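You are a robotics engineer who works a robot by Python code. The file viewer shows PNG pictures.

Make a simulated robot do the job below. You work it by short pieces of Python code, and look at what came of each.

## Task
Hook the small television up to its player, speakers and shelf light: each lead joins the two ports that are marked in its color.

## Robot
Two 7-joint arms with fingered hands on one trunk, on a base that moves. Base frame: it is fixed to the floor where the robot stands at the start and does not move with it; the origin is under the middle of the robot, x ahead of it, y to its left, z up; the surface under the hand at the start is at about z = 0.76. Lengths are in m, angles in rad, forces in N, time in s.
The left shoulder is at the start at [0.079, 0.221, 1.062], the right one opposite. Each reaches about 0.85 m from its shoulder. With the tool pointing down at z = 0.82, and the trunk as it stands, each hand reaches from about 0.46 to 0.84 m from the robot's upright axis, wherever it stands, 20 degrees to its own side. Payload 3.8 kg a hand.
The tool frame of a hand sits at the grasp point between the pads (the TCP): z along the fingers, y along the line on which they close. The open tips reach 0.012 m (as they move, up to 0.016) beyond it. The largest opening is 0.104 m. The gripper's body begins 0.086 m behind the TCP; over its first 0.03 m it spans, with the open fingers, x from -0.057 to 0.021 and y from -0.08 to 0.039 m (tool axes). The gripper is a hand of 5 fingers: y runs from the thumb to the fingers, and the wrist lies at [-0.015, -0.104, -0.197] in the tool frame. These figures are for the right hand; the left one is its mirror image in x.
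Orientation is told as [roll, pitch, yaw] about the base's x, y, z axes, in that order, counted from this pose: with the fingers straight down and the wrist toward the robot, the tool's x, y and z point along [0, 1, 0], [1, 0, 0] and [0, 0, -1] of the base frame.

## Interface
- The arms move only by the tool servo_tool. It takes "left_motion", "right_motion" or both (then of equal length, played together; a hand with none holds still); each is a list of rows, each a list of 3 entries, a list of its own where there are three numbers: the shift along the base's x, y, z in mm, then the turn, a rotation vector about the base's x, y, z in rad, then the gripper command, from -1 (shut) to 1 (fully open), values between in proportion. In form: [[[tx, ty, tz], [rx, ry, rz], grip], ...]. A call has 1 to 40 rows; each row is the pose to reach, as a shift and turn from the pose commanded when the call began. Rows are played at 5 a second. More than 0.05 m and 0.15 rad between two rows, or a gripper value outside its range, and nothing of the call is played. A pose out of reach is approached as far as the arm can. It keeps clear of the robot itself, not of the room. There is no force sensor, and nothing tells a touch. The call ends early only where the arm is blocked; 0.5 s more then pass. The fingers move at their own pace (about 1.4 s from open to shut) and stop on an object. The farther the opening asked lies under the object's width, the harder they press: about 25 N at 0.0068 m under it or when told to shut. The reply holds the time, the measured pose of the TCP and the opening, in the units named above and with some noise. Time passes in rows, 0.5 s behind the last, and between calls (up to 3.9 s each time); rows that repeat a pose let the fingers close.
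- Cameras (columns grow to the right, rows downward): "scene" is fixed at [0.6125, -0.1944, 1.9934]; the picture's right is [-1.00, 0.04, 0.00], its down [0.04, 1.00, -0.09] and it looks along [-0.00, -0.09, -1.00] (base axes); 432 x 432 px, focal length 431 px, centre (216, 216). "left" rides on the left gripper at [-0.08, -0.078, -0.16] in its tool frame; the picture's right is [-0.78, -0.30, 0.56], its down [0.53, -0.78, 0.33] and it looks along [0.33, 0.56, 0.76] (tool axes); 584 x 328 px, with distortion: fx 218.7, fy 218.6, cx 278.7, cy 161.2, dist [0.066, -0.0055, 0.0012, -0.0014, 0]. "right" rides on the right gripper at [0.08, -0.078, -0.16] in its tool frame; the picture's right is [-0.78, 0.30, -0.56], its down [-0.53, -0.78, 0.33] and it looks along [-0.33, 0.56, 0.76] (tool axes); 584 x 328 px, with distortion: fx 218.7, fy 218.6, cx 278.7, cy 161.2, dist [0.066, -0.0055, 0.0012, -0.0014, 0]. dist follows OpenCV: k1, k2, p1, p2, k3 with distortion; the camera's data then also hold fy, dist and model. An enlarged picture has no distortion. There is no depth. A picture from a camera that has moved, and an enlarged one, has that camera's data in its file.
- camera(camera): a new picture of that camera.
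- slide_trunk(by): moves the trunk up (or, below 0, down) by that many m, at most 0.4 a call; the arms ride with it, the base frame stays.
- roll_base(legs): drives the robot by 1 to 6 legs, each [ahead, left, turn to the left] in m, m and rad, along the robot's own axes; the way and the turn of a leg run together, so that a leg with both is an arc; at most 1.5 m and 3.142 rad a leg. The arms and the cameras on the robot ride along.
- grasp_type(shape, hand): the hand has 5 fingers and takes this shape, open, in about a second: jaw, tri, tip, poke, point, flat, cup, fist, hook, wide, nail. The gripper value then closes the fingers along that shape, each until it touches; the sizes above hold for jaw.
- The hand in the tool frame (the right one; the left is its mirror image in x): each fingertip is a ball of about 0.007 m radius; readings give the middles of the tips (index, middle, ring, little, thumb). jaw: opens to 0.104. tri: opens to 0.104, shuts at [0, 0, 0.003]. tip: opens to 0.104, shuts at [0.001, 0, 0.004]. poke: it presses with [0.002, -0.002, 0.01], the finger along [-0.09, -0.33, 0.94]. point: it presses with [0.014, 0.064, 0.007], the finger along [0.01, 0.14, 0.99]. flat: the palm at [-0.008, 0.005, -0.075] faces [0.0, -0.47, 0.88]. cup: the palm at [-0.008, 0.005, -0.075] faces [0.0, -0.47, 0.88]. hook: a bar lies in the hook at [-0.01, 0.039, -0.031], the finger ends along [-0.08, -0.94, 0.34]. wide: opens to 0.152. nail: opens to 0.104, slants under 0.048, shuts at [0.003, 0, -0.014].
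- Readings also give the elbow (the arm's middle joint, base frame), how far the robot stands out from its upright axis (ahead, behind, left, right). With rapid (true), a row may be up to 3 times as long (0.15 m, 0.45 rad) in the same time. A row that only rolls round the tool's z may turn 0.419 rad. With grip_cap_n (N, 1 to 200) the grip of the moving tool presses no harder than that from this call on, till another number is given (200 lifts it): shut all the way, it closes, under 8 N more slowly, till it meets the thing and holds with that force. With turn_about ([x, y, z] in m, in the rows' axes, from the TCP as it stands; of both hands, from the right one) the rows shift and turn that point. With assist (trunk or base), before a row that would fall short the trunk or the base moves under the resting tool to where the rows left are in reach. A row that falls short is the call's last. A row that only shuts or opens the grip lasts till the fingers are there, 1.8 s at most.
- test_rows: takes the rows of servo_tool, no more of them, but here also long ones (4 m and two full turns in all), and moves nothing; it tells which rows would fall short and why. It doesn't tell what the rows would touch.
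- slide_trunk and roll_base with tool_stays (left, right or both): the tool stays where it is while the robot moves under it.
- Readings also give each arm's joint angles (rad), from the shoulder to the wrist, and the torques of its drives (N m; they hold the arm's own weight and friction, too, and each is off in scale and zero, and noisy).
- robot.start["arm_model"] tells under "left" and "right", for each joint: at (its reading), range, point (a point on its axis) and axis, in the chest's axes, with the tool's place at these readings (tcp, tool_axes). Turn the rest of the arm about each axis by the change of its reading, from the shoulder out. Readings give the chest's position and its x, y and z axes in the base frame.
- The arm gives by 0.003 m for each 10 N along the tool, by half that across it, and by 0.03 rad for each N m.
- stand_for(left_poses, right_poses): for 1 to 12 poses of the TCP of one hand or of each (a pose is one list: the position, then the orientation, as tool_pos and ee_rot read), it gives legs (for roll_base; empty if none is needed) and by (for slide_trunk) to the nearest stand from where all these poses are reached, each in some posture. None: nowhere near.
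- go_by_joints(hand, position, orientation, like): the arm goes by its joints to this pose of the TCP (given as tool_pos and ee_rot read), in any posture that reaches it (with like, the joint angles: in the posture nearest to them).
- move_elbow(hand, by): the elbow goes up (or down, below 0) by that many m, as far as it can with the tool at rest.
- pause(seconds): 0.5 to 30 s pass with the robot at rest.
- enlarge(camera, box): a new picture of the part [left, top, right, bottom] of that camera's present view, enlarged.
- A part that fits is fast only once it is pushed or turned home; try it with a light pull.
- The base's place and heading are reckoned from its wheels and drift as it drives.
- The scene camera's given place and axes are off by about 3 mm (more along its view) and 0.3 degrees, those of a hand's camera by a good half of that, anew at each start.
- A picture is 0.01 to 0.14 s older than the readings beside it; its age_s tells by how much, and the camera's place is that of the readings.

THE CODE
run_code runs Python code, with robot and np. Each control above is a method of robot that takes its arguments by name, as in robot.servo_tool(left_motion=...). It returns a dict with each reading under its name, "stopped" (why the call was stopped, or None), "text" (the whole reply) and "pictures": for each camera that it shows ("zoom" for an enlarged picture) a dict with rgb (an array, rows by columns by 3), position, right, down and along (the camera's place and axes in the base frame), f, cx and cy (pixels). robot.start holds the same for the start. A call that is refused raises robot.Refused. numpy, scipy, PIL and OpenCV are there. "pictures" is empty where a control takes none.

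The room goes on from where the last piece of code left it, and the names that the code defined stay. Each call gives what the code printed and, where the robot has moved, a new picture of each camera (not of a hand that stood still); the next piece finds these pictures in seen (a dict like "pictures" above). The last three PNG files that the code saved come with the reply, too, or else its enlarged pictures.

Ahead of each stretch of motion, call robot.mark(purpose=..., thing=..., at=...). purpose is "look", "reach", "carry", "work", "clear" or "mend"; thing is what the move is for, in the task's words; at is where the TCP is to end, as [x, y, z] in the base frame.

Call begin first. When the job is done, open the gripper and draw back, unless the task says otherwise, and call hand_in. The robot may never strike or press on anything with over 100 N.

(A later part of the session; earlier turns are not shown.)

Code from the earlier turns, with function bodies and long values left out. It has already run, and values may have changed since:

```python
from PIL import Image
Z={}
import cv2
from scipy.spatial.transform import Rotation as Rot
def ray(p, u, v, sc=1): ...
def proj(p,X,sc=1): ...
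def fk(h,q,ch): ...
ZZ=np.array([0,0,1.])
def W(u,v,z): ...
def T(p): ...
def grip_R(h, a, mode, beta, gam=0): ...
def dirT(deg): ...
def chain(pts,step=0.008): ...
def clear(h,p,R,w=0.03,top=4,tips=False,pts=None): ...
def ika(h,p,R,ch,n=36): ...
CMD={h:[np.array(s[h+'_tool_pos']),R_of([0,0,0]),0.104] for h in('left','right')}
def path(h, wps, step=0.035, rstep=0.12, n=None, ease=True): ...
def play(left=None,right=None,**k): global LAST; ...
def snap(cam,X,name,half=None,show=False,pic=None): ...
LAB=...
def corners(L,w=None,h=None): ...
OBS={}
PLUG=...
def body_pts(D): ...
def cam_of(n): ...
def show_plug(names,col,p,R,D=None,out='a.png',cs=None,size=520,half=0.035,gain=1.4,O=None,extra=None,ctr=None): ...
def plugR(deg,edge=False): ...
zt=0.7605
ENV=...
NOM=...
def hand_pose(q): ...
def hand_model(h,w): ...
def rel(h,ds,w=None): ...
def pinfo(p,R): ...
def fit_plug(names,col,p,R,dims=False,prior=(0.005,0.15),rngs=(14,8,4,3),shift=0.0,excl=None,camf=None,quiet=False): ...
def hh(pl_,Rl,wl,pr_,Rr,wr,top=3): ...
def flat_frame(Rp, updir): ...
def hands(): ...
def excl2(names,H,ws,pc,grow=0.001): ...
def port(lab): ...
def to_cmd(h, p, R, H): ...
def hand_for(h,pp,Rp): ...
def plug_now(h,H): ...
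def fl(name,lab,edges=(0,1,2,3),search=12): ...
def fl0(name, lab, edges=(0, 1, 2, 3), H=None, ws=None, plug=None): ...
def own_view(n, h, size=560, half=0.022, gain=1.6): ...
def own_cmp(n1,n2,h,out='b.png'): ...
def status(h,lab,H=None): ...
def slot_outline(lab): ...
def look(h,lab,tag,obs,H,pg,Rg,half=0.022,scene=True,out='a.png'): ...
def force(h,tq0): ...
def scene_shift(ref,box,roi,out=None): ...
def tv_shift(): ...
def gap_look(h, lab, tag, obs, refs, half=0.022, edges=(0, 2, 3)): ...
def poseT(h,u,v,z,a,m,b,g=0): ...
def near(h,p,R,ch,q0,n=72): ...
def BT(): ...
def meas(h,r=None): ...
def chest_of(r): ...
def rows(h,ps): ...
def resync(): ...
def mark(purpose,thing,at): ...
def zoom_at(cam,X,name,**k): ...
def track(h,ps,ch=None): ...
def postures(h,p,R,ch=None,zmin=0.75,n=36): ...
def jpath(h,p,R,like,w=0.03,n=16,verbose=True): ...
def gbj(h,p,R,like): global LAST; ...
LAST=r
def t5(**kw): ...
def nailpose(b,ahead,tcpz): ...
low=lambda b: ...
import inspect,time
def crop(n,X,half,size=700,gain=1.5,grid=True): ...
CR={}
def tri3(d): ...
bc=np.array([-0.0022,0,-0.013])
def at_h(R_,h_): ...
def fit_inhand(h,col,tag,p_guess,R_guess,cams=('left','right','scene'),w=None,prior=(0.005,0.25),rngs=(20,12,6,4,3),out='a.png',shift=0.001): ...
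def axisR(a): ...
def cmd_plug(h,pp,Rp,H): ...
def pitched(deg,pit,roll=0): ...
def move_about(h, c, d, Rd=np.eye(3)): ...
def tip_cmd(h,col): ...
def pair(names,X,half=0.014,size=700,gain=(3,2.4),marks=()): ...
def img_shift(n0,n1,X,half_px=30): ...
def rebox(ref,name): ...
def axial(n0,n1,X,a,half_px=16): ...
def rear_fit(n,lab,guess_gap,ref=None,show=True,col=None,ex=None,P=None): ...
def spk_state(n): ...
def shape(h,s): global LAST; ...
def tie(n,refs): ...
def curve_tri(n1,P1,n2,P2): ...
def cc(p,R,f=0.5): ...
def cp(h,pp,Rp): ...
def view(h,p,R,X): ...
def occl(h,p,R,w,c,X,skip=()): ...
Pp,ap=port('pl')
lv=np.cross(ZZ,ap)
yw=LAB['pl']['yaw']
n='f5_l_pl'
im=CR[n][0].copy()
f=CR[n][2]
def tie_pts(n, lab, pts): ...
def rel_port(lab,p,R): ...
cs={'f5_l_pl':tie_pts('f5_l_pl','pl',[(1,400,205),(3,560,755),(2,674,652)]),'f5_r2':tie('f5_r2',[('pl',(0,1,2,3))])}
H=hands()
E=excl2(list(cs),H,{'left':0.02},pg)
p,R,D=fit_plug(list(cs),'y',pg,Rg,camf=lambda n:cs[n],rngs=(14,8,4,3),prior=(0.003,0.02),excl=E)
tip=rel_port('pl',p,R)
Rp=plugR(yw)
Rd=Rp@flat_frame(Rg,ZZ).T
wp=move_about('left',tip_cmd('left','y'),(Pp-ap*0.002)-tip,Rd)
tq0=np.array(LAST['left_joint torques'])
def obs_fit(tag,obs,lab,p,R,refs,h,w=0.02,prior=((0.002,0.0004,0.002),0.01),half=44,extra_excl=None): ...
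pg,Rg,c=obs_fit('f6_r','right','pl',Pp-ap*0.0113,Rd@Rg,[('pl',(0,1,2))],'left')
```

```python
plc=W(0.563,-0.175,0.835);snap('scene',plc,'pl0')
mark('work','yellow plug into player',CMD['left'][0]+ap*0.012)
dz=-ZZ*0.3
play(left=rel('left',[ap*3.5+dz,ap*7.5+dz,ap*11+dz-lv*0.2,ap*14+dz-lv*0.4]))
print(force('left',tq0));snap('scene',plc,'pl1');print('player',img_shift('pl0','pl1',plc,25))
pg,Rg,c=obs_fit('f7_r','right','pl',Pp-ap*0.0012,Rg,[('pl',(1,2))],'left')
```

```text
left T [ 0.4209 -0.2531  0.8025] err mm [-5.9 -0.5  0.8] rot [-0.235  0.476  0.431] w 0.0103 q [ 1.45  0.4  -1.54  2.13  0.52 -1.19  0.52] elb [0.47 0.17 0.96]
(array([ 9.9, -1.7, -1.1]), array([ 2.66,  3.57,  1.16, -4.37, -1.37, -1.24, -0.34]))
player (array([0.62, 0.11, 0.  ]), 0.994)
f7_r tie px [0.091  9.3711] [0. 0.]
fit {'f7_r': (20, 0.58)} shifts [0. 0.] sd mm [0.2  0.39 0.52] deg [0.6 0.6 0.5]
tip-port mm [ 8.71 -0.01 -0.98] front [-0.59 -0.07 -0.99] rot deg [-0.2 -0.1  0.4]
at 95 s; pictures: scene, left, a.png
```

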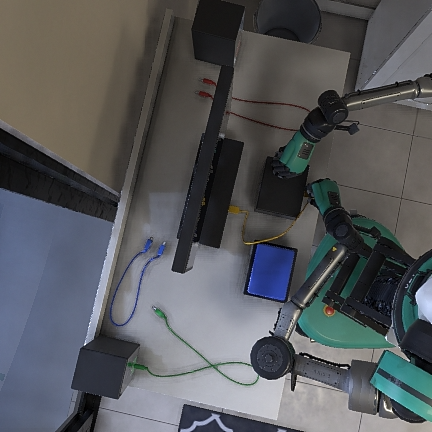

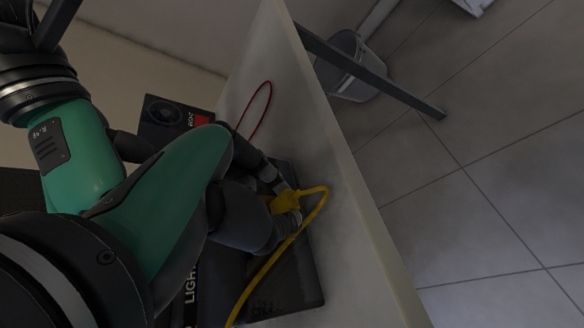

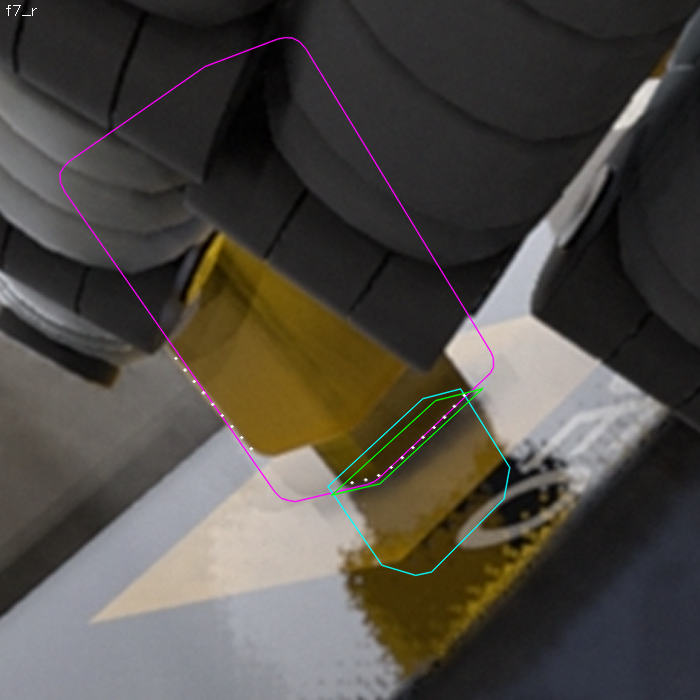

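```python
snap('right',Pp+ZZ*0.02-ap*0.005,'f7_w',half=75)
Image.fromarray(cv2.resize(np.clip(Z['f7_w']['rgb']*1.8,0,255).astype(np.uint8),None,fx=2.4,fy=2.4,interpolation=cv2.INTER_CUBIC)).save('a.png')
snap('scene',Pp,'f7_s',half=22);Image.fromarray(cv2.resize(np.clip(Z['f7_s']['rgb']*2.2,0,255).astype(np.uint8),None,fx=2,fy=2,interpolation=cv2.INTER_CUBIC)).save('b.png')
snap('left',Pp-ap*0.02,'f7_l',half=45);own_cmp('f5_l','f7_l','left','c.png')
```

```text
at 95 s; pictures: a.png, b.png, c.png
```

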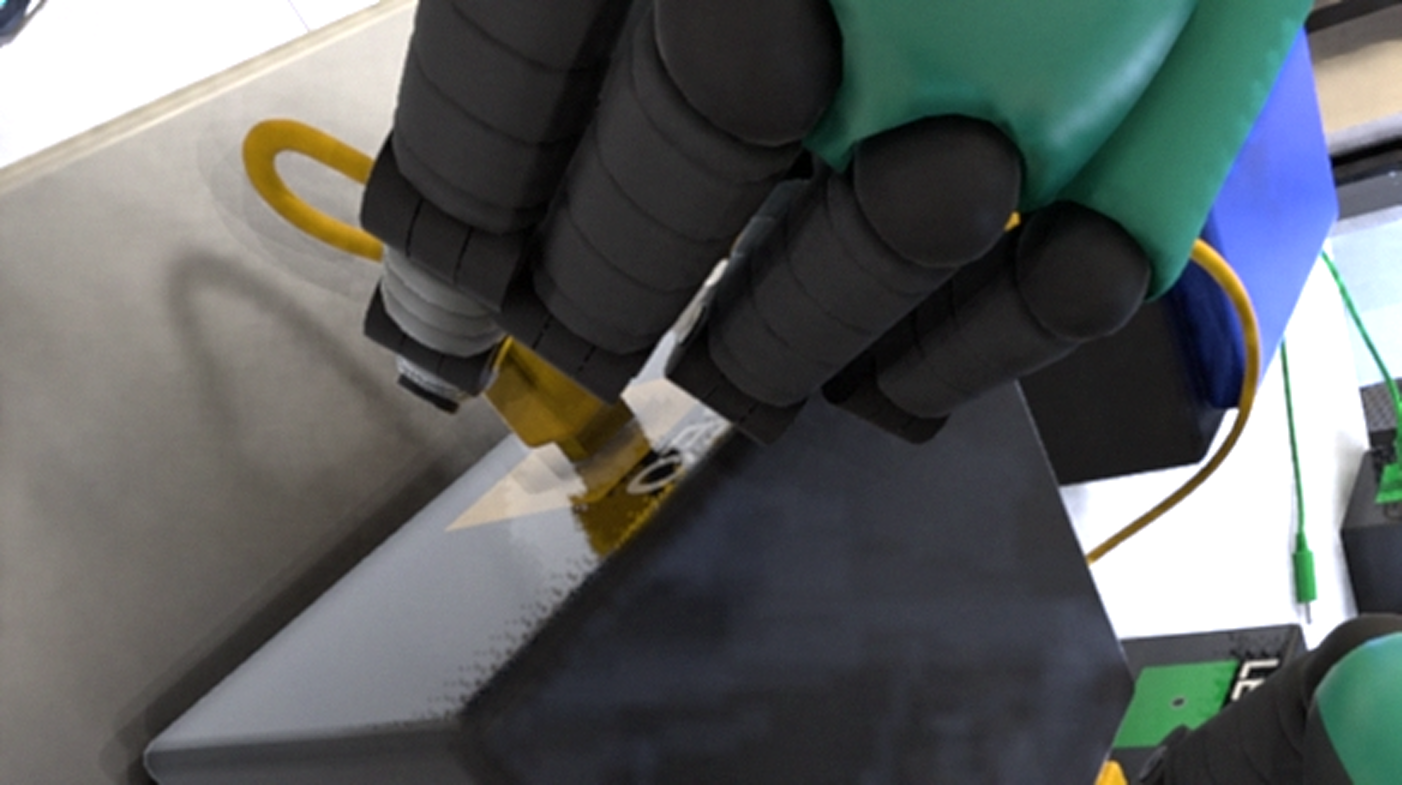

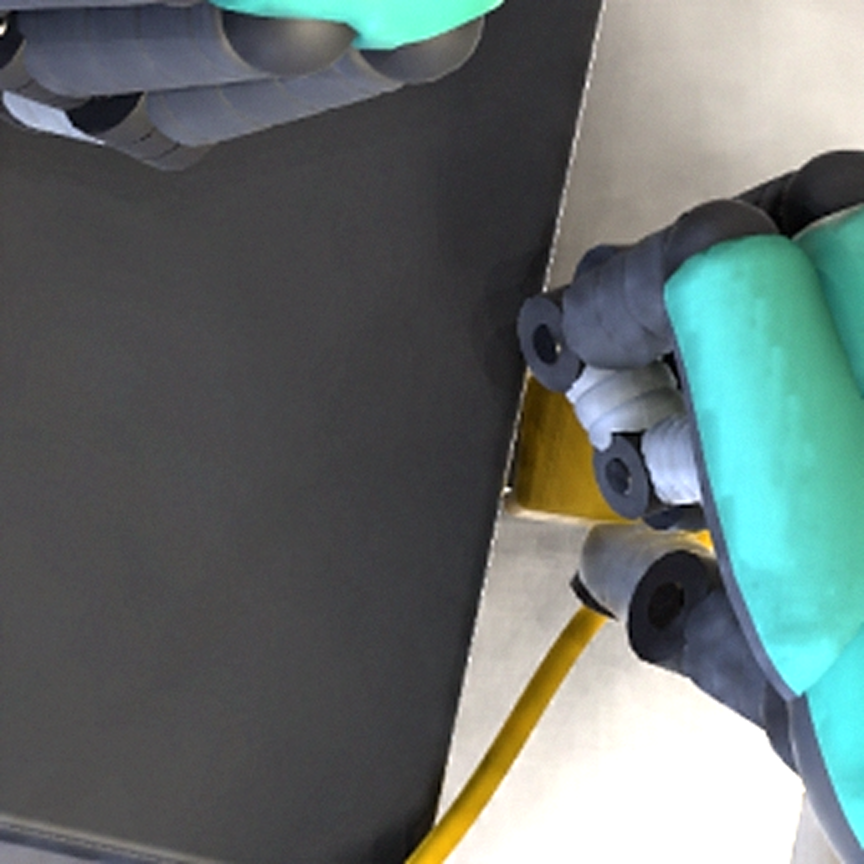

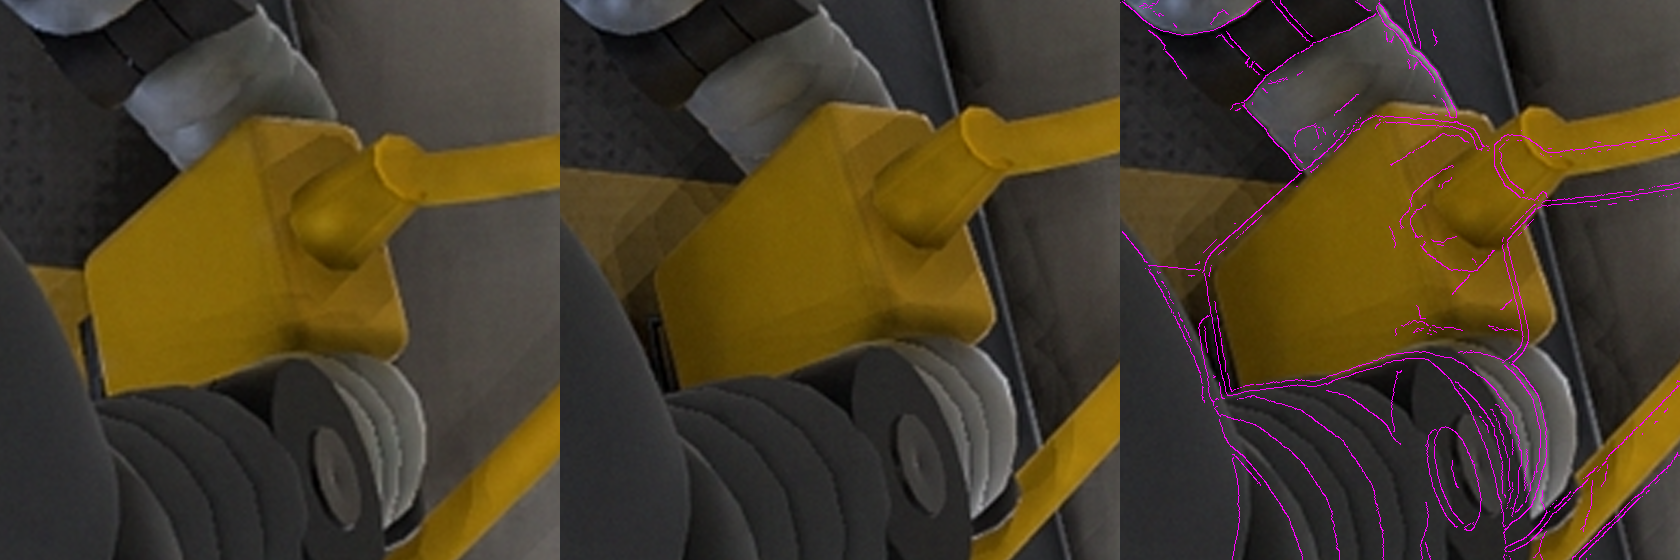

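```python
play(left=rel('left',[ap*0.3+lv*1.2-ZZ*0.3,ap*1.5+lv*2.0-ZZ*0.5]))
print(force('left',tq0));snap('scene',plc,'pl1');print('player',img_shift('pl0','pl1',plc,25))
def seat_view(tag,obs,lab,refs,gaps=(0.0,),half=44,out='a.png',gain=1.6,vh=0.024):
    P,a=port(lab);n=tag;snap(obs,P-a*0.012,n,half=half);c=tie(n,refs);D=PLUG[LAB[lab]['col']];Rp=plugR(LAB[lab]['yaw'])
    B=body_pts(D);Bf=B[B[:,0]>-0.003]@Rp.T
    ex=[(corners(LAB[lab]),(0,255,0),True)]
    show_plug([n],LAB[lab]['col'],P-a*gaps[0],Rp,cs={n:c},half=vh,size=700,gain=gain,extra=ex,ctr=P-a*0.006,out=out);return c
c=seat_view('f8_r','right','pl',[('pl',(1,2))])
snap('left',Pp-ap*0.02,'f8_l',half=45);own_cmp('f5_l','f8_l','left','c.png')
```

```text
left T [ 0.4224 -0.2519  0.8017] err mm [-5.9 -1.3  0.5] rot [-0.238  0.473  0.431] w 0.0104 q [ 1.45  0.41 -1.54  2.13  0.52 -1.18  0.52] elb [0.46 0.17 0.96]
(array([ 8.8,  1.2, -1.3]), array([ 1.5 ,  4.18,  0.83, -3.85, -1.21, -1.46, -0.37]))
player (array([2.83, 0.09, 0.06]), 0.993)
f8_r tie px [ -4.0024 -18.8419] [0.]
at 96 s; pictures: scene, a.png, c.png
```

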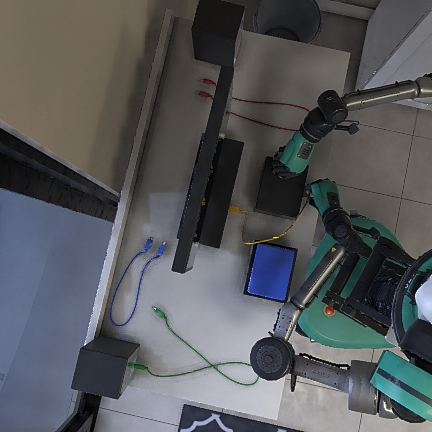

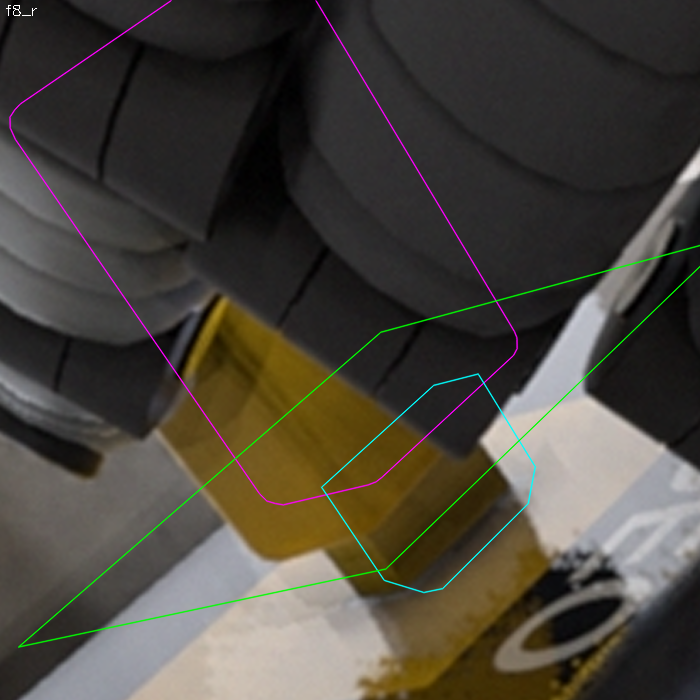

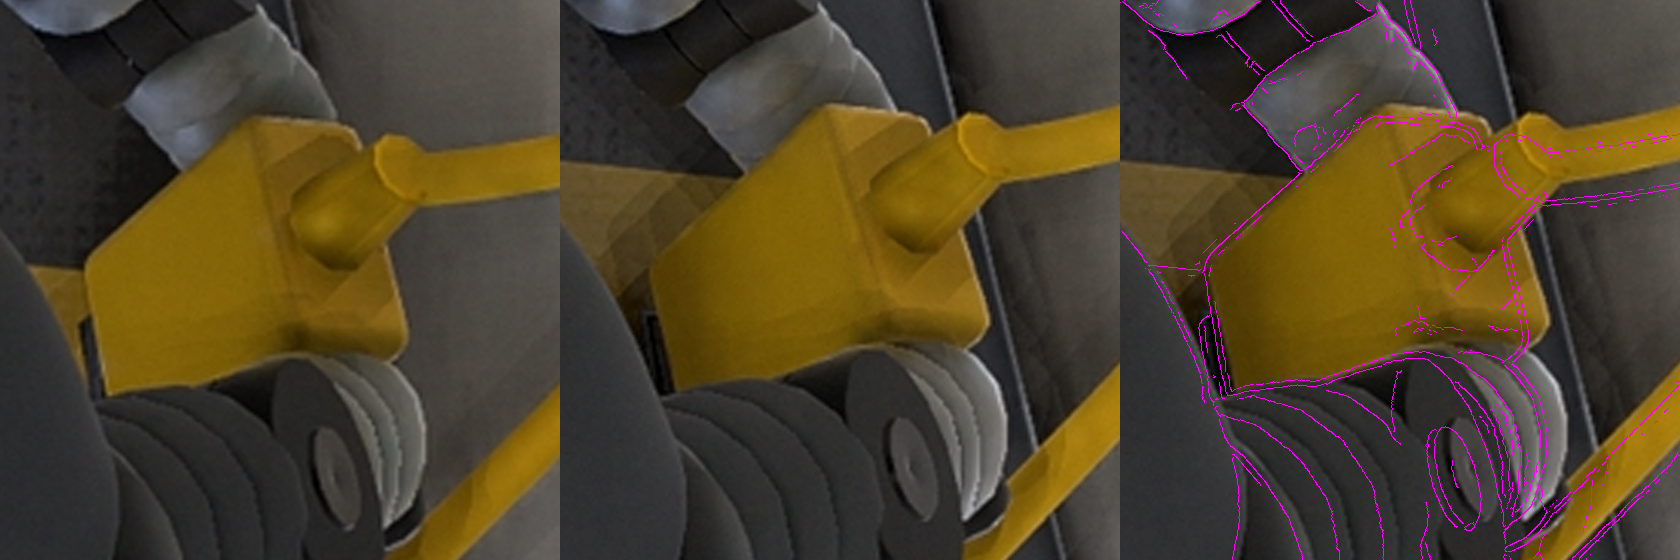

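```python
print(ENV['player'])
for u,v,b in[(0.545,-0.262,31),(0.548,-0.265,25),(0.548,-0.275,28)]:
    pr_,Rr=poseT('right',u,v,0.843,2,'L',b);pl_,Rl,_=CMD['left']
    print((u,v,b),hh(pl_+ap*0.003,Rl,0.02,pr_,Rr,0.032,2),view('right',pr_,Rr,Pp),occl('left',pl_-ap*0.003,Rl,0.02,pr_+Rr@NOM['right'][0],Pp-lv*0.01),clear('right',pr_,Rr,0.032,2,True))
# height of the player's top from its corners in the observer and scene pictures
CR['f7_w']=(None,lambda x,y:np.array([(x+.5)/2.4,(y+.5)/2.4]),None)
for xy in[(465,715),(1018,382),(1132,690)]:
    o,d=ray(cam_of('f7_w'),*CR['f7_w'][1](*xy));print(xy,[np.round(T(o+d*(z-o[2])/d[2]),4) for z in(0.835,)])
```

```text
(0.443, 0.563, -0.325, -0.175, 0, 0.835)
(0.545, -0.262, 31) [(('little', 'palm'), 27), (('palm', 'palm'), 27)] (array([171., 109.]), np.float64(0.18), array([ 0.395, -0.345,  0.942])) (np.float64(6.8), 'mid') [(0, 'player', 'itip'), (74, 'table', 'itip')]
(0.548, -0.265, 25) [(('little', 'palm'), 39), (('palm', 'palm'), 40)] (array([167., 111.]), np.float64(0.19), array([ 0.409, -0.348,  0.958])) (np.float64(9.1), 'mid') [(0, 'player', 'itip'), (74, 'table', 'itip')]
(0.548, -0.275, 28) [(('little', 'palm'), 35), (('palm', 'palm'), 36)] (array([176.,  99.]), np.float64(0.191), array([ 0.403, -0.358,  0.95 ])) (np.float64(9.7), 'mid') [(0, 'player', 'itip'), (74, 'table', 'itip')]
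(465, 715) [array([ 0.4454, -0.3237,  0.835 ])]
(1018, 382) [array([ 0.4825, -0.18  ,  0.835 ])]
(1132, 690) [array([ 0.5625, -0.1837,  0.835 ])]
at 96 s; pictures: none, as the robot has not moved
```

```python
tqr=np.array(LAST['right_joint torques'])
wr=[(*poseT('right',0.546,-0.272,0.853,2,'L',27),0.032),(*poseT('right',0.547,-0.268,0.836,2,'L',27),0.032)]
psr=path('right',wr,step=0.016)
mark('reach','player (steady it)',wr[-1][0])
play(right=psr)
print('right force',force('right',tqr))
snap('scene',plc,'pl1');print('player',img_shift('pl0','pl1',plc,25))
mark('work','yellow plug into player',CMD['left'][0]+ap*0.005)
play(left=rel('left',[ap*2.5+lv*0.2,ap*5+lv*0.4,ap*7+lv*0.6]))
print(force('left',tq0),force('right',tqr)[0]);snap('scene',plc,'pl1');print('player',img_shift('pl0','pl1',plc,25))
snap('right',Pp,'f9_r',half=44);Image.fromarray(crop('f9_r',Pp,0.03,size=800,gain=1.7)[0]).save('a.png')
snap('left',Pp-ap*0.02,'f9_l',half=45);own_cmp('f5_l','f9_l','left','c.png')
```

```text
right T [ 0.5437 -0.2676  0.8468] err mm [-1.5  0.5  7.2] rot [-0.235 -0.345  0.545] w 0.0339 q [ 1.56  0.92 -1.36  1.79  1.87 -0.95 -1.37] elb [ 0.18 -0.52  1.02]
right force (array([  0.7,   2.1, -10.6]), array([-4.44, -0.79, -5.28,  0.05, -0.62, -0.9 ,  0.06]))
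player (array([2.87, 0.11, 0.06]), 0.994)
left T [ 0.4285 -0.2511  0.8019] err mm [-6.8 -1.   0.7] rot [-0.236  0.474  0.426] w 0.0104 q [ 1.45  0.42 -1.54  2.12  0.53 -1.16  0.5 ] elb [0.47 0.18 0.96]
(array([12. ,  1.6,  0.3]), array([ 3.42,  5.38,  1.58, -5.06, -1.75, -1.77, -0.43])) [  0.    2.5 -11.1]
player (array([2.89, 0.12, 0.05]), 0.993)
at 98 s; pictures: scene, right, left, a.png, c.png
```

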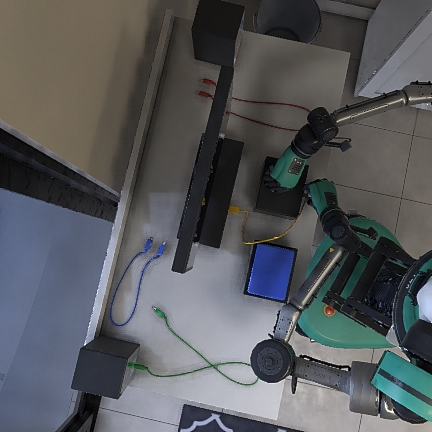

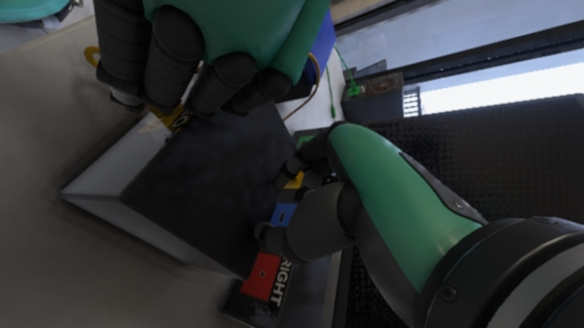

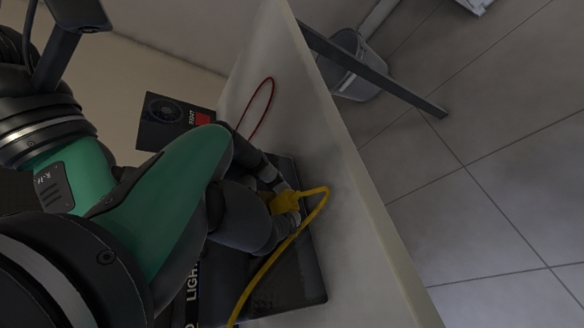

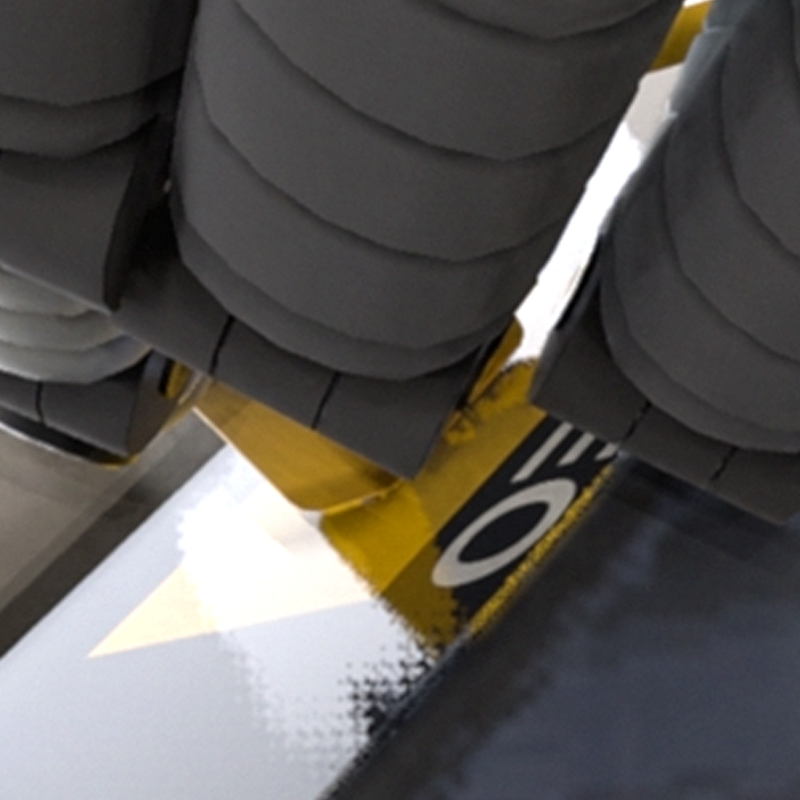

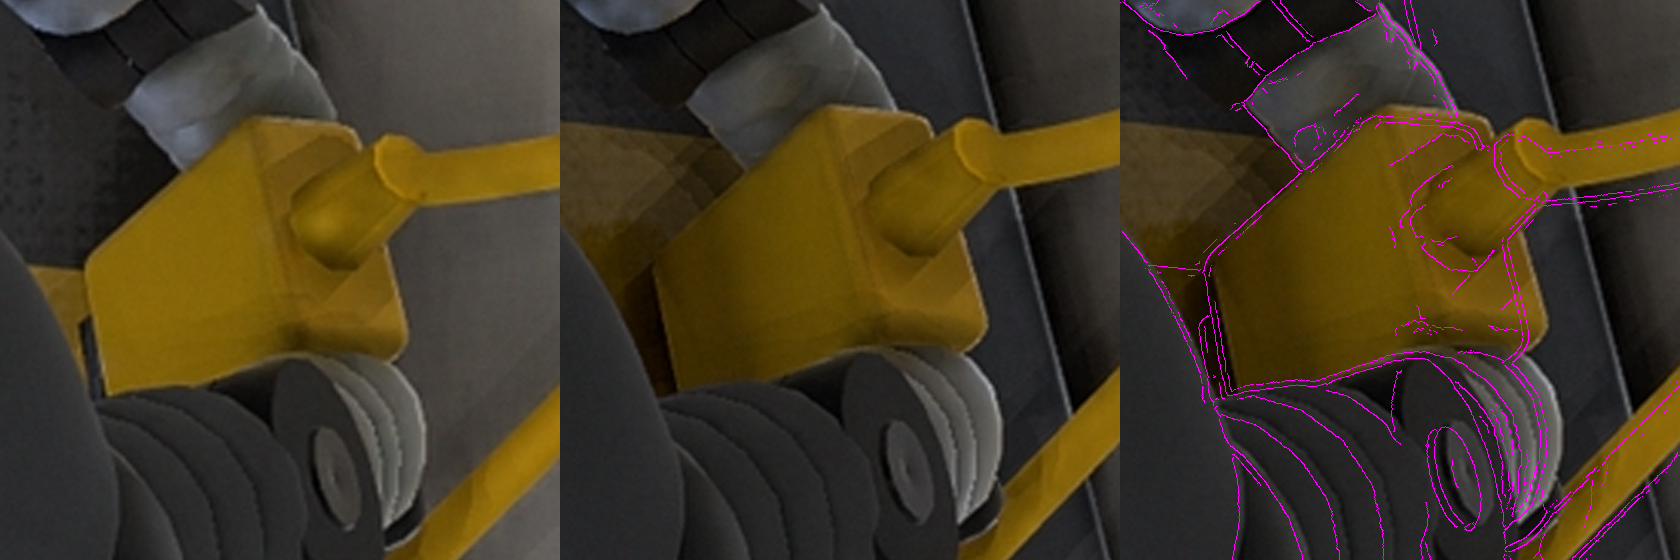

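```python
mark('work','light pull on yellow plug',CMD['left'][0]-ap*0.0115)
play(left=rel('left',[ap*1.5,ap*1.5,-ap*5-lv*1.2+ZZ*0.3,-ap*11.5-lv*2.6+ZZ*0.6]))
print(force('left',tq0));snap('scene',plc,'pl1');print('player',img_shift('pl0','pl1',plc,25))
snap('right',Pp,'f10_r',half=44);Image.fromarray(np.concatenate([crop(n,Pp,0.02,size=700,gain=1.5)[0] for n in('f9_r','f10_r')],1)).save('a.png')
```

```text
left T [ 0.4246 -0.2511  0.803 ] err mm [0.8 1.5 1.2] rot [-0.24   0.465  0.438] w 0.0099 q [ 1.45  0.41 -1.54  2.13  0.51 -1.19  0.52] elb [0.46 0.18 0.96]
(array([-2.9, -3.9, -0.5]), array([-0.56, -2.47, -0.11,  1.17,  0.13,  0.79,  0.12]))
player (array([2.91, 0.13, 0.05]), 0.993)
at 99 s; pictures: scene, a.png
```

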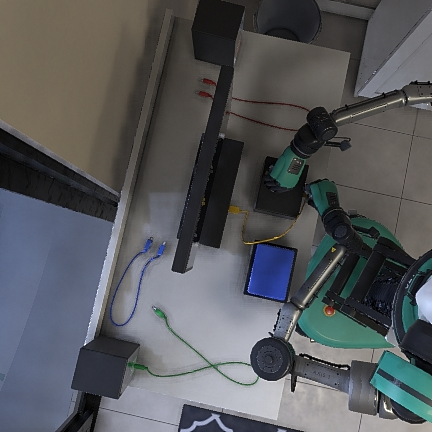

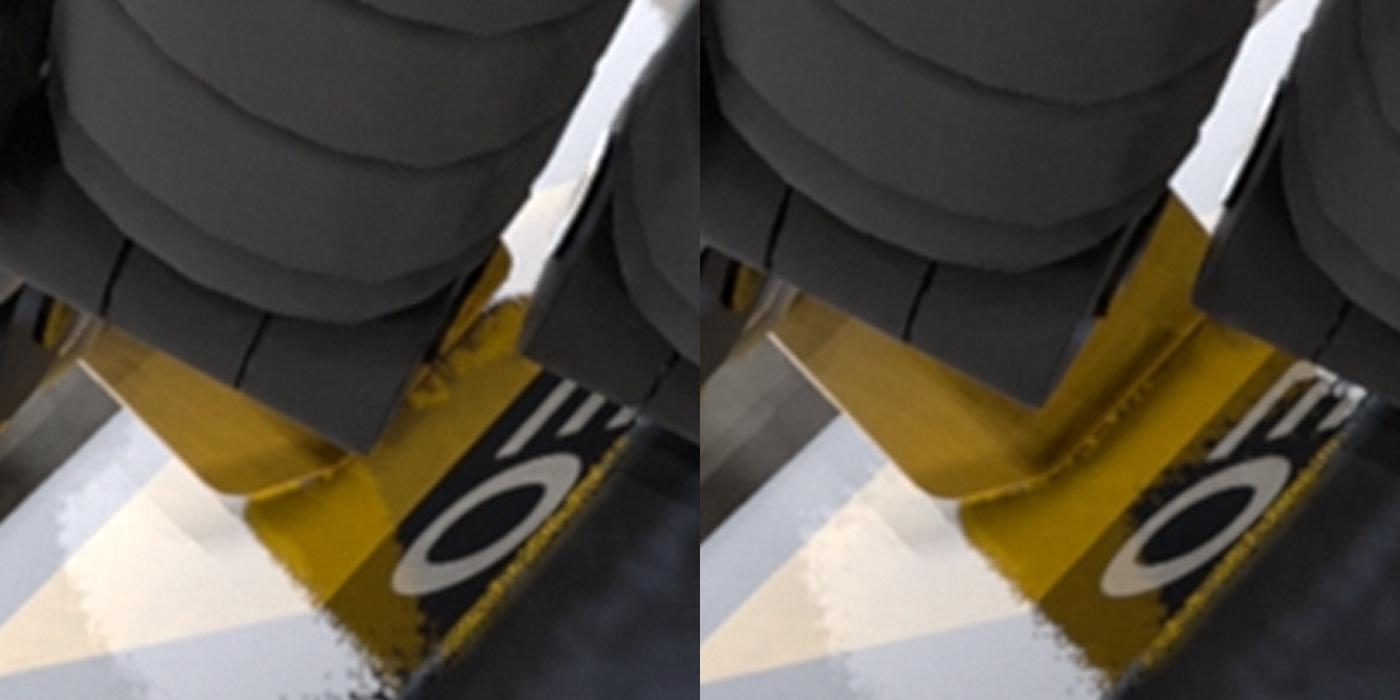

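```python
ph,Rh=hand_pose(Z['e4_l']);pc=ph+Rh@bc
tips=[ph+Rh@np.array(Z['e4_l']['last']['left_fingertips'][f]) for f in (0,4)];E={}
nm=['e4_l','e4_r','e4_s']
for n in nm:
    c=cam_of(n);uv=proj(c,np.array(tips));rr=np.array([0.0085*c['f']/((t-c['position'])@c['along']) for t in tips]);E[n]=(lambda x,uv=uv,rr=rr:bool((np.linalg.norm(uv-x,axis=1)<rr).any()))
p,R,D=fit_plug(nm,'g',pc+dirT(-58)*0.0125,plugR(-58),prior=(0.005,0.25),rngs=(20,12,6,4,3),shift=[0,0.001,0.001],excl=E)
print(pinfo(p,R),np.round(1000*Rh.T@(p-ph),1),Rh.T@R[:,0])
ims=[np.clip(cv2.resize(Z[n]['rgb'],None,fx=1.5,fy=1.5,interpolation=cv2.INTER_CUBIC)*1.7,0,255).astype(np.uint8) for n in('e4_r','e5_r')]
Image.fromarray(np.concatenate(ims,1)).save('a.png')
```

```text
fit {'e4_l': (37, 0.24), 'e4_r': (23, 0.13), 'e4_s': (29, 0.11)} shifts [-0.   -0.   -0.25  0.93 -1.19  0.22] sd mm [0.13 0.43 0.85] deg [9.2 0.7 0.5]
front [0.7637 0.1109 0.7881] yaw -52.7 pitch 2.0 roll -5.1 [-13.4   1.1  -9.8] [-0.9317  0.2815  0.2296]
at 99 s; pictures: a.png
```

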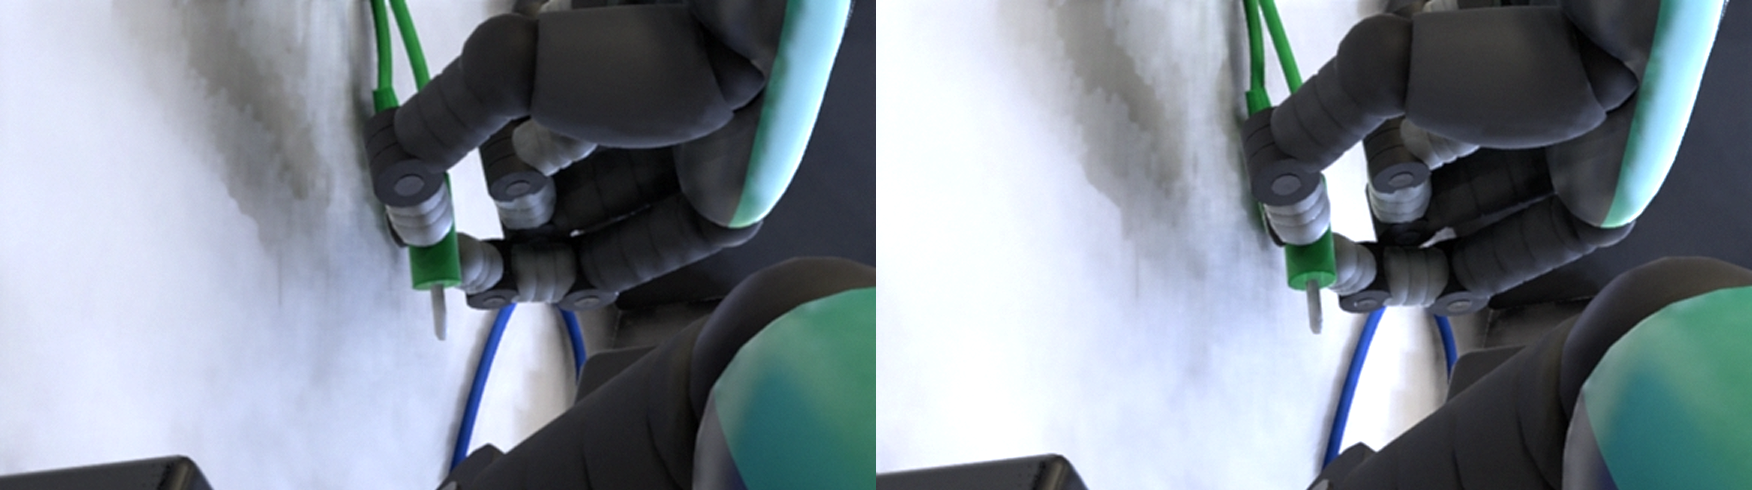

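```python
ph,Rh=hand_pose(Z['e4_l']);c=cam_of('e4_r')
def on_plane(xy,xt):
    o,d=ray(c,(xy[0]+.5)/1.5,(xy[1]+.5)/1.5);o=Rh.T@(o-ph);d=Rh.T@d;return np.round(1000*(o+d*(xt-o[0])/d[0]),1)
for k,xy,xt in(('thumb IP',(408,183),-0.0095),('index DIP',(492,301),-0.0088),('index PIP',(588,301),-0.011),('mid DIP',(518,186),0.003),('thumb MCP',(510,60),-0.002),('index MCP',(735,215),-0.009)):print(k,on_plane(xy,xt))
_hm_tip=hand_model
SHAPE={'left':'tip','right':'tip'}
def hand_model(h,w):
    A,names=_hm_tip(h,w)
    if SHAPE[h]!='nail':return A,names
    keep=[i for i,n in enumerate(names) if n not in('itip','ttip','index','thumb')];g=w/2+0.007;S={}
    S['itip']=[np.array((0.0028,g,-0.013,.007))];S['ttip']=[np.array((0.002,-g,-0.014,.007))]
    S['index']=chain([(0.0028,g+0.008,-0.014,.007),(0.002,g+0.017,-0.015,.0075),(0.004,g+0.033,-0.034,.009),(0.009,0.028,-0.078,.012)])
    S['thumb']=chain([(0.002,-g-0.008,-0.014,.0075),(0.002,-g-0.022,-0.016,.0085),(0.002,-0.040-0.3*(g-0.012),-0.048,.012),(0.004,-0.028,-0.072,.019),(0.006,-0.027,-0.094,.014)])
    n2=sum([[k]*len(v) for k,v in S.items()],[]);B=np.array(sum(S.values(),[]))
    if h=='left':B[:,0]*=-1
    return np.r_[B,A[keep]],n2+[names[i] for i in keep]
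snap('scene',W(0.7685,0.156,0.766),'g0_s');snap('right',W(0.7685,0.156,0.766),'g0_r')
pA,RA,D=fit_plug(['g0_s','g0_r'],'g',W(0.781,0.151,0.766),plugR(-22),shift=[0.0003,0.002],rngs=(20,12,6,4,3),prior=((0.005,0.005,0.002),(0.01,0.1,0.25)))
print(pinfo(pA,RA));show_plug(['g0_s','g0_r'],'g',pA,RA,cs=fit_plug.cs,O=fit_plug.O,half=0.035)
```

```text
thumb IP [ -9.5 -36.7 -21.1]
index DIP [ -8.8  28.1 -14. ]
index PIP [-11.   43.4 -34.6]
mid DIP [  3.    1.9 -35.4]
thumb MCP [ -2.  -52.1 -55.6]
index MCP [ -9.   35.3 -78.1]
fit {'g0_s': (77, 0.15), 'g0_r': (74, 0.38)} shifts [-0.01  0.05 -0.11  1.32] sd mm [0.33 0.42 1.41] deg [0.6 0.6 0.5]
front [0.7804 0.1525 0.7667] yaw -28.0 pitch 0.2 roll 0.0
at 99 s; pictures: a.png
```

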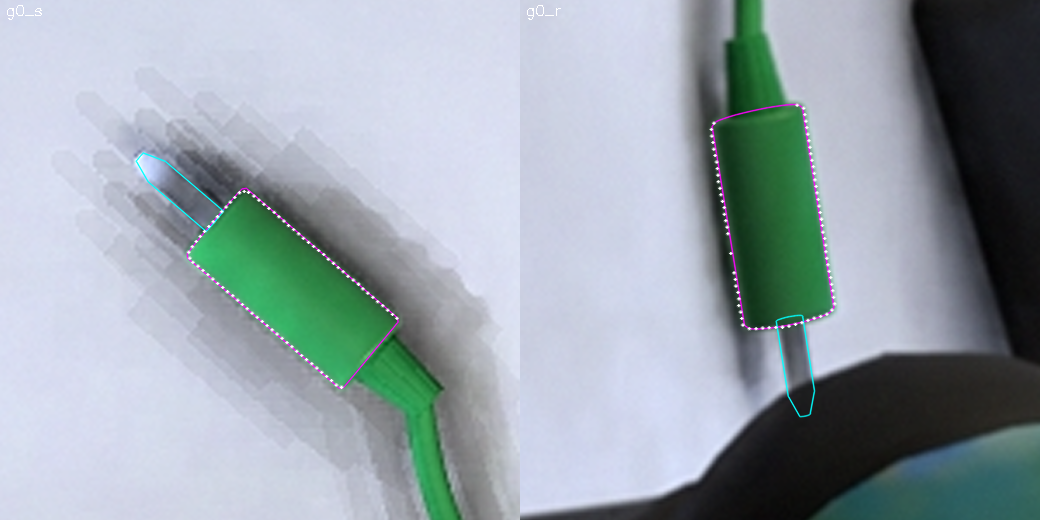

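```python
SHAPE['left']='nail';ch=chest_of(LAST)
aA=dirT(-28);bcL=np.array([-0.0022,0,-0.013])
def nail_at(h,c,adeg,mode,lean,hh_=0.007):
    R_=grip_R(h,dirT(adeg),mode,lean);c=c.copy();c[2]=zt+hh_;b=bcL*[1 if h=='left' else -1,1,1];return c-R_@b,R_
for ad in(-28,-18,-10):
  for lean in(5,10,15,20,25):
    p_,R_=nail_at('left',pA-aA*0.0065,ad,'L',lean)
    sol=[x for x in ika('left',p_,R_,ch,24) if x[2][2]>0.98 and x[1][5]<0]
    if not sol:print(ad,lean,'no ik');continue
    x=max(sol,key=lambda x:x[0]);pts=fk('left',x[1],ch)[2]
    print(ad,lean,round(x[0],2),np.round(T(x[2]),2),[y for y in clear('left',p_,R_,0.022,4,pts=pts) if y[1]!='table'][:2])
```

```text
-28 5 no ik
-28 10 no ik
-28 15 no ik
-28 20 0.49 [0.46 0.26 0.99] [(-27, 'Lspk', 'wrist'), (108, 'rim', 'palm')]
-28 25 0.62 [0.44 0.29 0.99] [(-18, 'Lspk', 'wrist'), (112, 'rim', 'little')]
-18 5 no ik
-18 10 0.28 [0.47 0.22 1.  ] [(-31, 'Lspk', 'wrist'), (95, 'rim', 'palm')]
-18 15 0.59 [0.45 0.28 0.99] [(-21, 'Lspk', 'wrist'), (103, 'rim', 'little')]
-18 20 0.69 [0.44 0.3  0.98] [(-10, 'Lspk', 'wrist'), (107, 'rim', 'little')]
-18 25 0.64 [0.43 0.33 1.  ] [(2, 'Lspk', 'wrist'), (111, 'rim', 'little')]
-10 5 0.22 [0.47 0.22 1.  ] [(-31, 'Lspk', 'wrist'), (88, 'rim', 'palm')]
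-10 10 0.6 [0.45 0.28 0.99] [(-21, 'Lspk', 'wrist'), (95, 'rim', 'palm')]
-10 15 0.72 [0.44 0.3  0.98] [(-8, 'Lspk', 'wrist'), (102, 'rim', 'little')]
-10 20 0.71 [0.43 0.33 1.01] [(4, 'Lspk', 'wrist'), (106, 'rim', 'little')]
-10 25 0.71 [0.42 0.34 1.  ] [(18, 'Lspk', 'wrist'), (108, 'screen', 'mid')]
at 99 s; pictures: none, as the robot has not moved
```

```python
EX=np.array([1.,0,0])
def grip_on(h,mode,lean,roll,back,shape_='tip'):
    # hand pose in the plug frame (origin front, x forward)
    R=grip_R(h,EX,mode,lean,roll);m=1 if h=='left' else -1
    c=np.array([-0.0022*m,-0.0018,-0.0115]) if shape_=='nail' else np.array([0.0,-0.002,0.0038])
    return -EX*back-R@c,R
SHAPE['left']='nail'
for th in(90,105,120,135,150,180,210,225,240,270):
    g=grip_on('left','I',9,0,0.006,'nail');r=grip_on('right','L',28,th,0.020)
    print('green roll',th,hh(*g,0.008,*r,0.012,2),hh(*g,0.008,*r,0.024,1),hh(*g,0.022,*r,0.010,1))
SHAPE['left']='tip'
for th in(90,-90):
  for lg,lr in((35,25),(42,25),(45,25),(45,30),(45,33)):
    g=grip_on('left','I',lg,0,0.0225);r=grip_on('right','L',lr,th,0.009)
    print('blue roll',th,lg,lr,hh(*g,0.010,*r,0.018,2),hh(*g,0.010,*r,0.030,1),hh(*g,0.024,*r,0.018,1))
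print(np.round(grip_on('right','L',28,135,0.02)[1][:,2],2))
```

```text
green roll 90 [(('mid', 'itip'), -11), (('mid', 'index'), -4)] [(('mid', 'itip'), -13)] [(('mid', 'itip'), -10)]
green roll 105 [(('mid', 'itip'), -9), (('thumb', 'mid'), 2)] [(('mid', 'itip'), -9)] [(('mid', 'itip'), -8)]
green roll 120 [(('mid', 'itip'), -6), (('ttip', 'itip'), 3)] [(('mid', 'itip'), -4)] [(('mid', 'itip'), -6)]
green roll 135 [(('mid', 'itip'), -2), (('ttip', 'itip'), 1)] [(('mid', 'itip'), 0)] [(('mid', 'itip'), -2)]
green roll 150 [(('ttip', 'itip'), 0), (('mid', 'itip'), 1)] [(('thumb', 'itip'), 1)] [(('mid', 'itip'), 1)]
green roll 180 [(('thumb', 'itip'), 0), (('ttip', 'itip'), 0)] [(('thumb', 'itip'), -1)] [(('ttip', 'itip'), 0)]
green roll 210 [(('mid', 'ttip'), -4), (('itip', 'ttip'), 1)] [(('mid', 'ttip'), -6)] [(('mid', 'ttip'), -3)]
green roll 225 [(('mid', 'ttip'), -5), (('mid', 'thumb'), -1)] [(('mid', 'ttip'), -10)] [(('mid', 'ttip'), -4)]
green roll 240 [(('mid', 'ttip'), -7), (('mid', 'thumb'), -6)] [(('mid', 'ttip'), -11)] [(('mid', 'thumb'), -6)]
green roll 270 [(('ring', 'thumb'), -12), (('mid', 'ttip'), -7)] [(('ring', 'thumb'), -12)] [(('ring', 'thumb'), -12)]
blue roll 90 35 25 [(('thumb', 'index'), -7), (('thumb', 'mid'), 4)] [(('thumb', 'index'), -6)] [(('thumb', 'index'), -8)]
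blue roll 90 42 25 [(('thumb', 'index'), -3), (('ttip', 'ttip'), 5)] [(('thumb', 'index'), -3)] [(('thumb', 'index'), -4)]
blue roll 90 45 25 [(('thumb', 'index'), -1), (('ttip', 'ttip'), 5)] [(('thumb', 'index'), -1)] [(('thumb', 'index'), -3)]
blue roll 90 45 30 [(('thumb', 'index'), -6), (('thumb', 'mid'), 3)] [(('thumb', 'index'), -5)] [(('thumb', 'index'), -7)]
blue roll 90 45 33 [(('thumb', 'index'), -8), (('thumb', 'mid'), 2)] [(('thumb', 'index'), -8)] [(('thumb', 'index'), -10)]
blue roll -90 35 25 [(('index', 'thumb'), -7), (('ttip', 'ttip'), 5)] [(('index', 'thumb'), -7)] [(('index', 'thumb'), -9)]
blue roll -90 42 25 [(('index', 'thumb'), -4), (('ttip', 'ttip'), 5)] [(('index', 'thumb'), -3)] [(('index', 'thumb'), -5)]
blue roll -90 45 25 [(('index', 'thumb'), -2), (('ttip', 'ttip'), 5)] [(('index', 'thumb'), -2)] [(('index', 'thumb'), -3)]
blue roll -90 45 30 [(('index', 'thumb'), -6), (('ttip', 'ttip'), 5)] [(('index', 'thumb'), -5)] [(('index', 'thumb'), -7)]
blue roll -90 45 33 [(('index', 'thumb'), -8), (('index', 'mid'), 4)] [(('index', 'thumb'), -7)] [(('index', 'thumb'), -9)]
[0.47 0.62 0.62]
at 99 s; pictures: none, as the robot has not moved
```

```python
SHAPE['left']='nail'
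gG=grip_on('left','I',9,0,0.0055,'nail');gR=grip_on('right','L',28,152,0.021)
print(hh(*gG,0.008,*gR,0.022,3))
def best_ik(h,p,R,ch,zmin=0.95,n=16):
    o=[x for x in ika(h,p,R,ch,n) if x[2][2]>zmin and x[1][5]<0]
    return max(o,key=lambda x:x[0]) if o else None
ang=lambda A,B:np.degrees(Rot.from_matrix(A@B.T).magnitude())
Rpick=grip_R('left',dirT(-28),'I',14);Rins=grip_R('right',dirT(-1.5),'L',28)
res=[];t0=time.time()
for P in(W(0.58,0.10,0.96),W(0.60,0.04,0.97),W(0.62,0.12,0.95)):
  for yaw in(-40,-20,0,20,40,60):
    for pit in(-50,-25,0,25):
      for roll in(-100,-85,-70,-55):
        Rp=pitched(yaw,pit,roll);pl_,Rl=P+Rp@gG[0],Rp@gG[1];pr_,Rr=P+Rp@gR[0],Rp@gR[1]
        a=best_ik('left',pl_,Rl,ch)
        if a is None or a[0]<0.2:continue
        b=best_ik('right',pr_,Rr,ch)
        if b is None or b[0]<0.2:continue
        cl=clear('left',pl_,Rl,0.02,1,pts=fk('left',a[1],ch)[2])[0];cr=clear('right',pr_,Rr,0.02,1,pts=fk('right',b[1],ch)[2])[0]
        res.append((round(ang(Rl,Rpick)+ang(Rr,Rins)),tuple(np.round(T(P),2)),yaw,pit,roll,round(a[0],2),round(b[0],2),cl,cr))
print(time.time()-t0,len(res))
for r in sorted([r for r in res if min(r[7][0],r[8][0])>15],key=lambda r:r[0]-200*min(r[5],r[6],0.5))[:25]:print(r[0],[float(x) for x in r[1]],*r[2:])
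```

```text
[(('thumb', 'itip'), 2), (('itip', 'ttip'), 3), (('ttip', 'itip'), 4)]
11.847283124923706 108
154 [0.58, 0.1, 0.96] -20 0 -85 0.6 0.62 (88, 'lens', 'index') (33, 'lens', 'wrist')
154 [0.6, 0.04, 0.97] -20 0 -85 0.63 0.64 (78, 'lens', 'index') (45, 'lens', 'wrist')
154 [0.62, 0.12, 0.95] -20 0 -85 0.56 0.51 (114, 'lens', 'index') (18, 'lens', 'wrist')
166 [0.6, 0.04, 0.97] -40 25 -100 0.48 0.58 (57, 'screen', 'index') (49, 'lens', 'cam')
162 [0.6, 0.04, 0.97] -40 0 -85 0.45 0.59 (77, 'screen', 'thumb') (53, 'lens', 'wrist')
163 [0.58, 0.1, 0.96] -40 25 -85 0.49 0.45 (89, 'lens', 'index') (19, 'lens', 'wrist')
168 [0.58, 0.1, 0.96] 0 -25 -100 0.47 0.64 (77, 'lens', 'index') (85, 'screen', 'little')
155 [0.58, 0.1, 0.96] -20 0 -100 0.4 0.62 (79, 'lens', 'index') (86, 'lens', 'wrist')
168 [0.6, 0.04, 0.97] 0 -25 -100 0.46 0.56 (61, 'lens', 'index') (64, 'screen', 'little')
155 [0.6, 0.04, 0.97] -20 0 -100 0.37 0.6 (69, 'lens', 'index') (94, 'lens', 'thumb')
155 [0.62, 0.12, 0.95] -20 0 -100 0.37 0.51 (83, 'Lspk', 'cam') (73, 'lens', 'wrist')
168 [0.62, 0.12, 0.95] 0 -25 -100 0.43 0.49 (98, 'lens', 'index') (53, 'screen', 'palm')
167 [0.6, 0.04, 0.97] -20 -25 -85 0.42 0.6 (70, 'screen', 'thumb') (88, 'lens', 'wrist')
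155 [0.58, 0.1, 0.96] 0 25 -100 0.35 0.39 (86, 'lens', 'index') (19, 'lens', 'cam')
156 [0.58, 0.1, 0.96] -20 25 -100 0.35 0.61 (84, 'lens', 'index') (42, 'lens', 'wrist')
161 [0.58, 0.1, 0.96] -40 0 -70 0.49 0.37 (98, 'lens', 'index') (18, 'lens', 'wrist')
167 [0.58, 0.1, 0.96] -20 -25 -70 0.4 0.56 (100, 'lens', 'index') (37, 'lens', 'wrist')
162 [0.58, 0.1, 0.96] -40 0 -85 0.36 0.4 (89, 'lens', 'index') (57, 'lens', 'wrist')
168 [0.6, 0.04, 0.97] -20 -25 -100 0.39 0.66 (65, 'lens', 'index') (81, 'screen', 'little')
156 [0.6, 0.04, 0.97] -20 25 -100 0.32 0.62 (64, 'screen', 'index') (38, 'lens', 'cam')
167 [0.6, 0.04, 0.97] -20 -25 -70 0.36 0.58 (67, 'screen', 'thumb') (40, 'lens', 'wrist')
168 [0.6, 0.04, 0.97] 0 -25 -85 0.36 0.41 (69, 'lens', 'index') (71, 'screen', 'little')
168 [0.58, 0.1, 0.96] -20 -25 -100 0.35 0.63 (84, 'lens', 'index') (103, 'lens', 'thumb')
164 [0.62, 0.12, 0.95] 20 0 -85 0.33 0.35 (105, 'lens', 'ring') (38, 'lens', 'wrist')
165 [0.58, 0.1, 0.96] -40 0 -100 0.33 0.44 (81, 'lens', 'index') (95, 'lens', 'thumb')
at 99 s; pictures: none, as the robot has not moved
```

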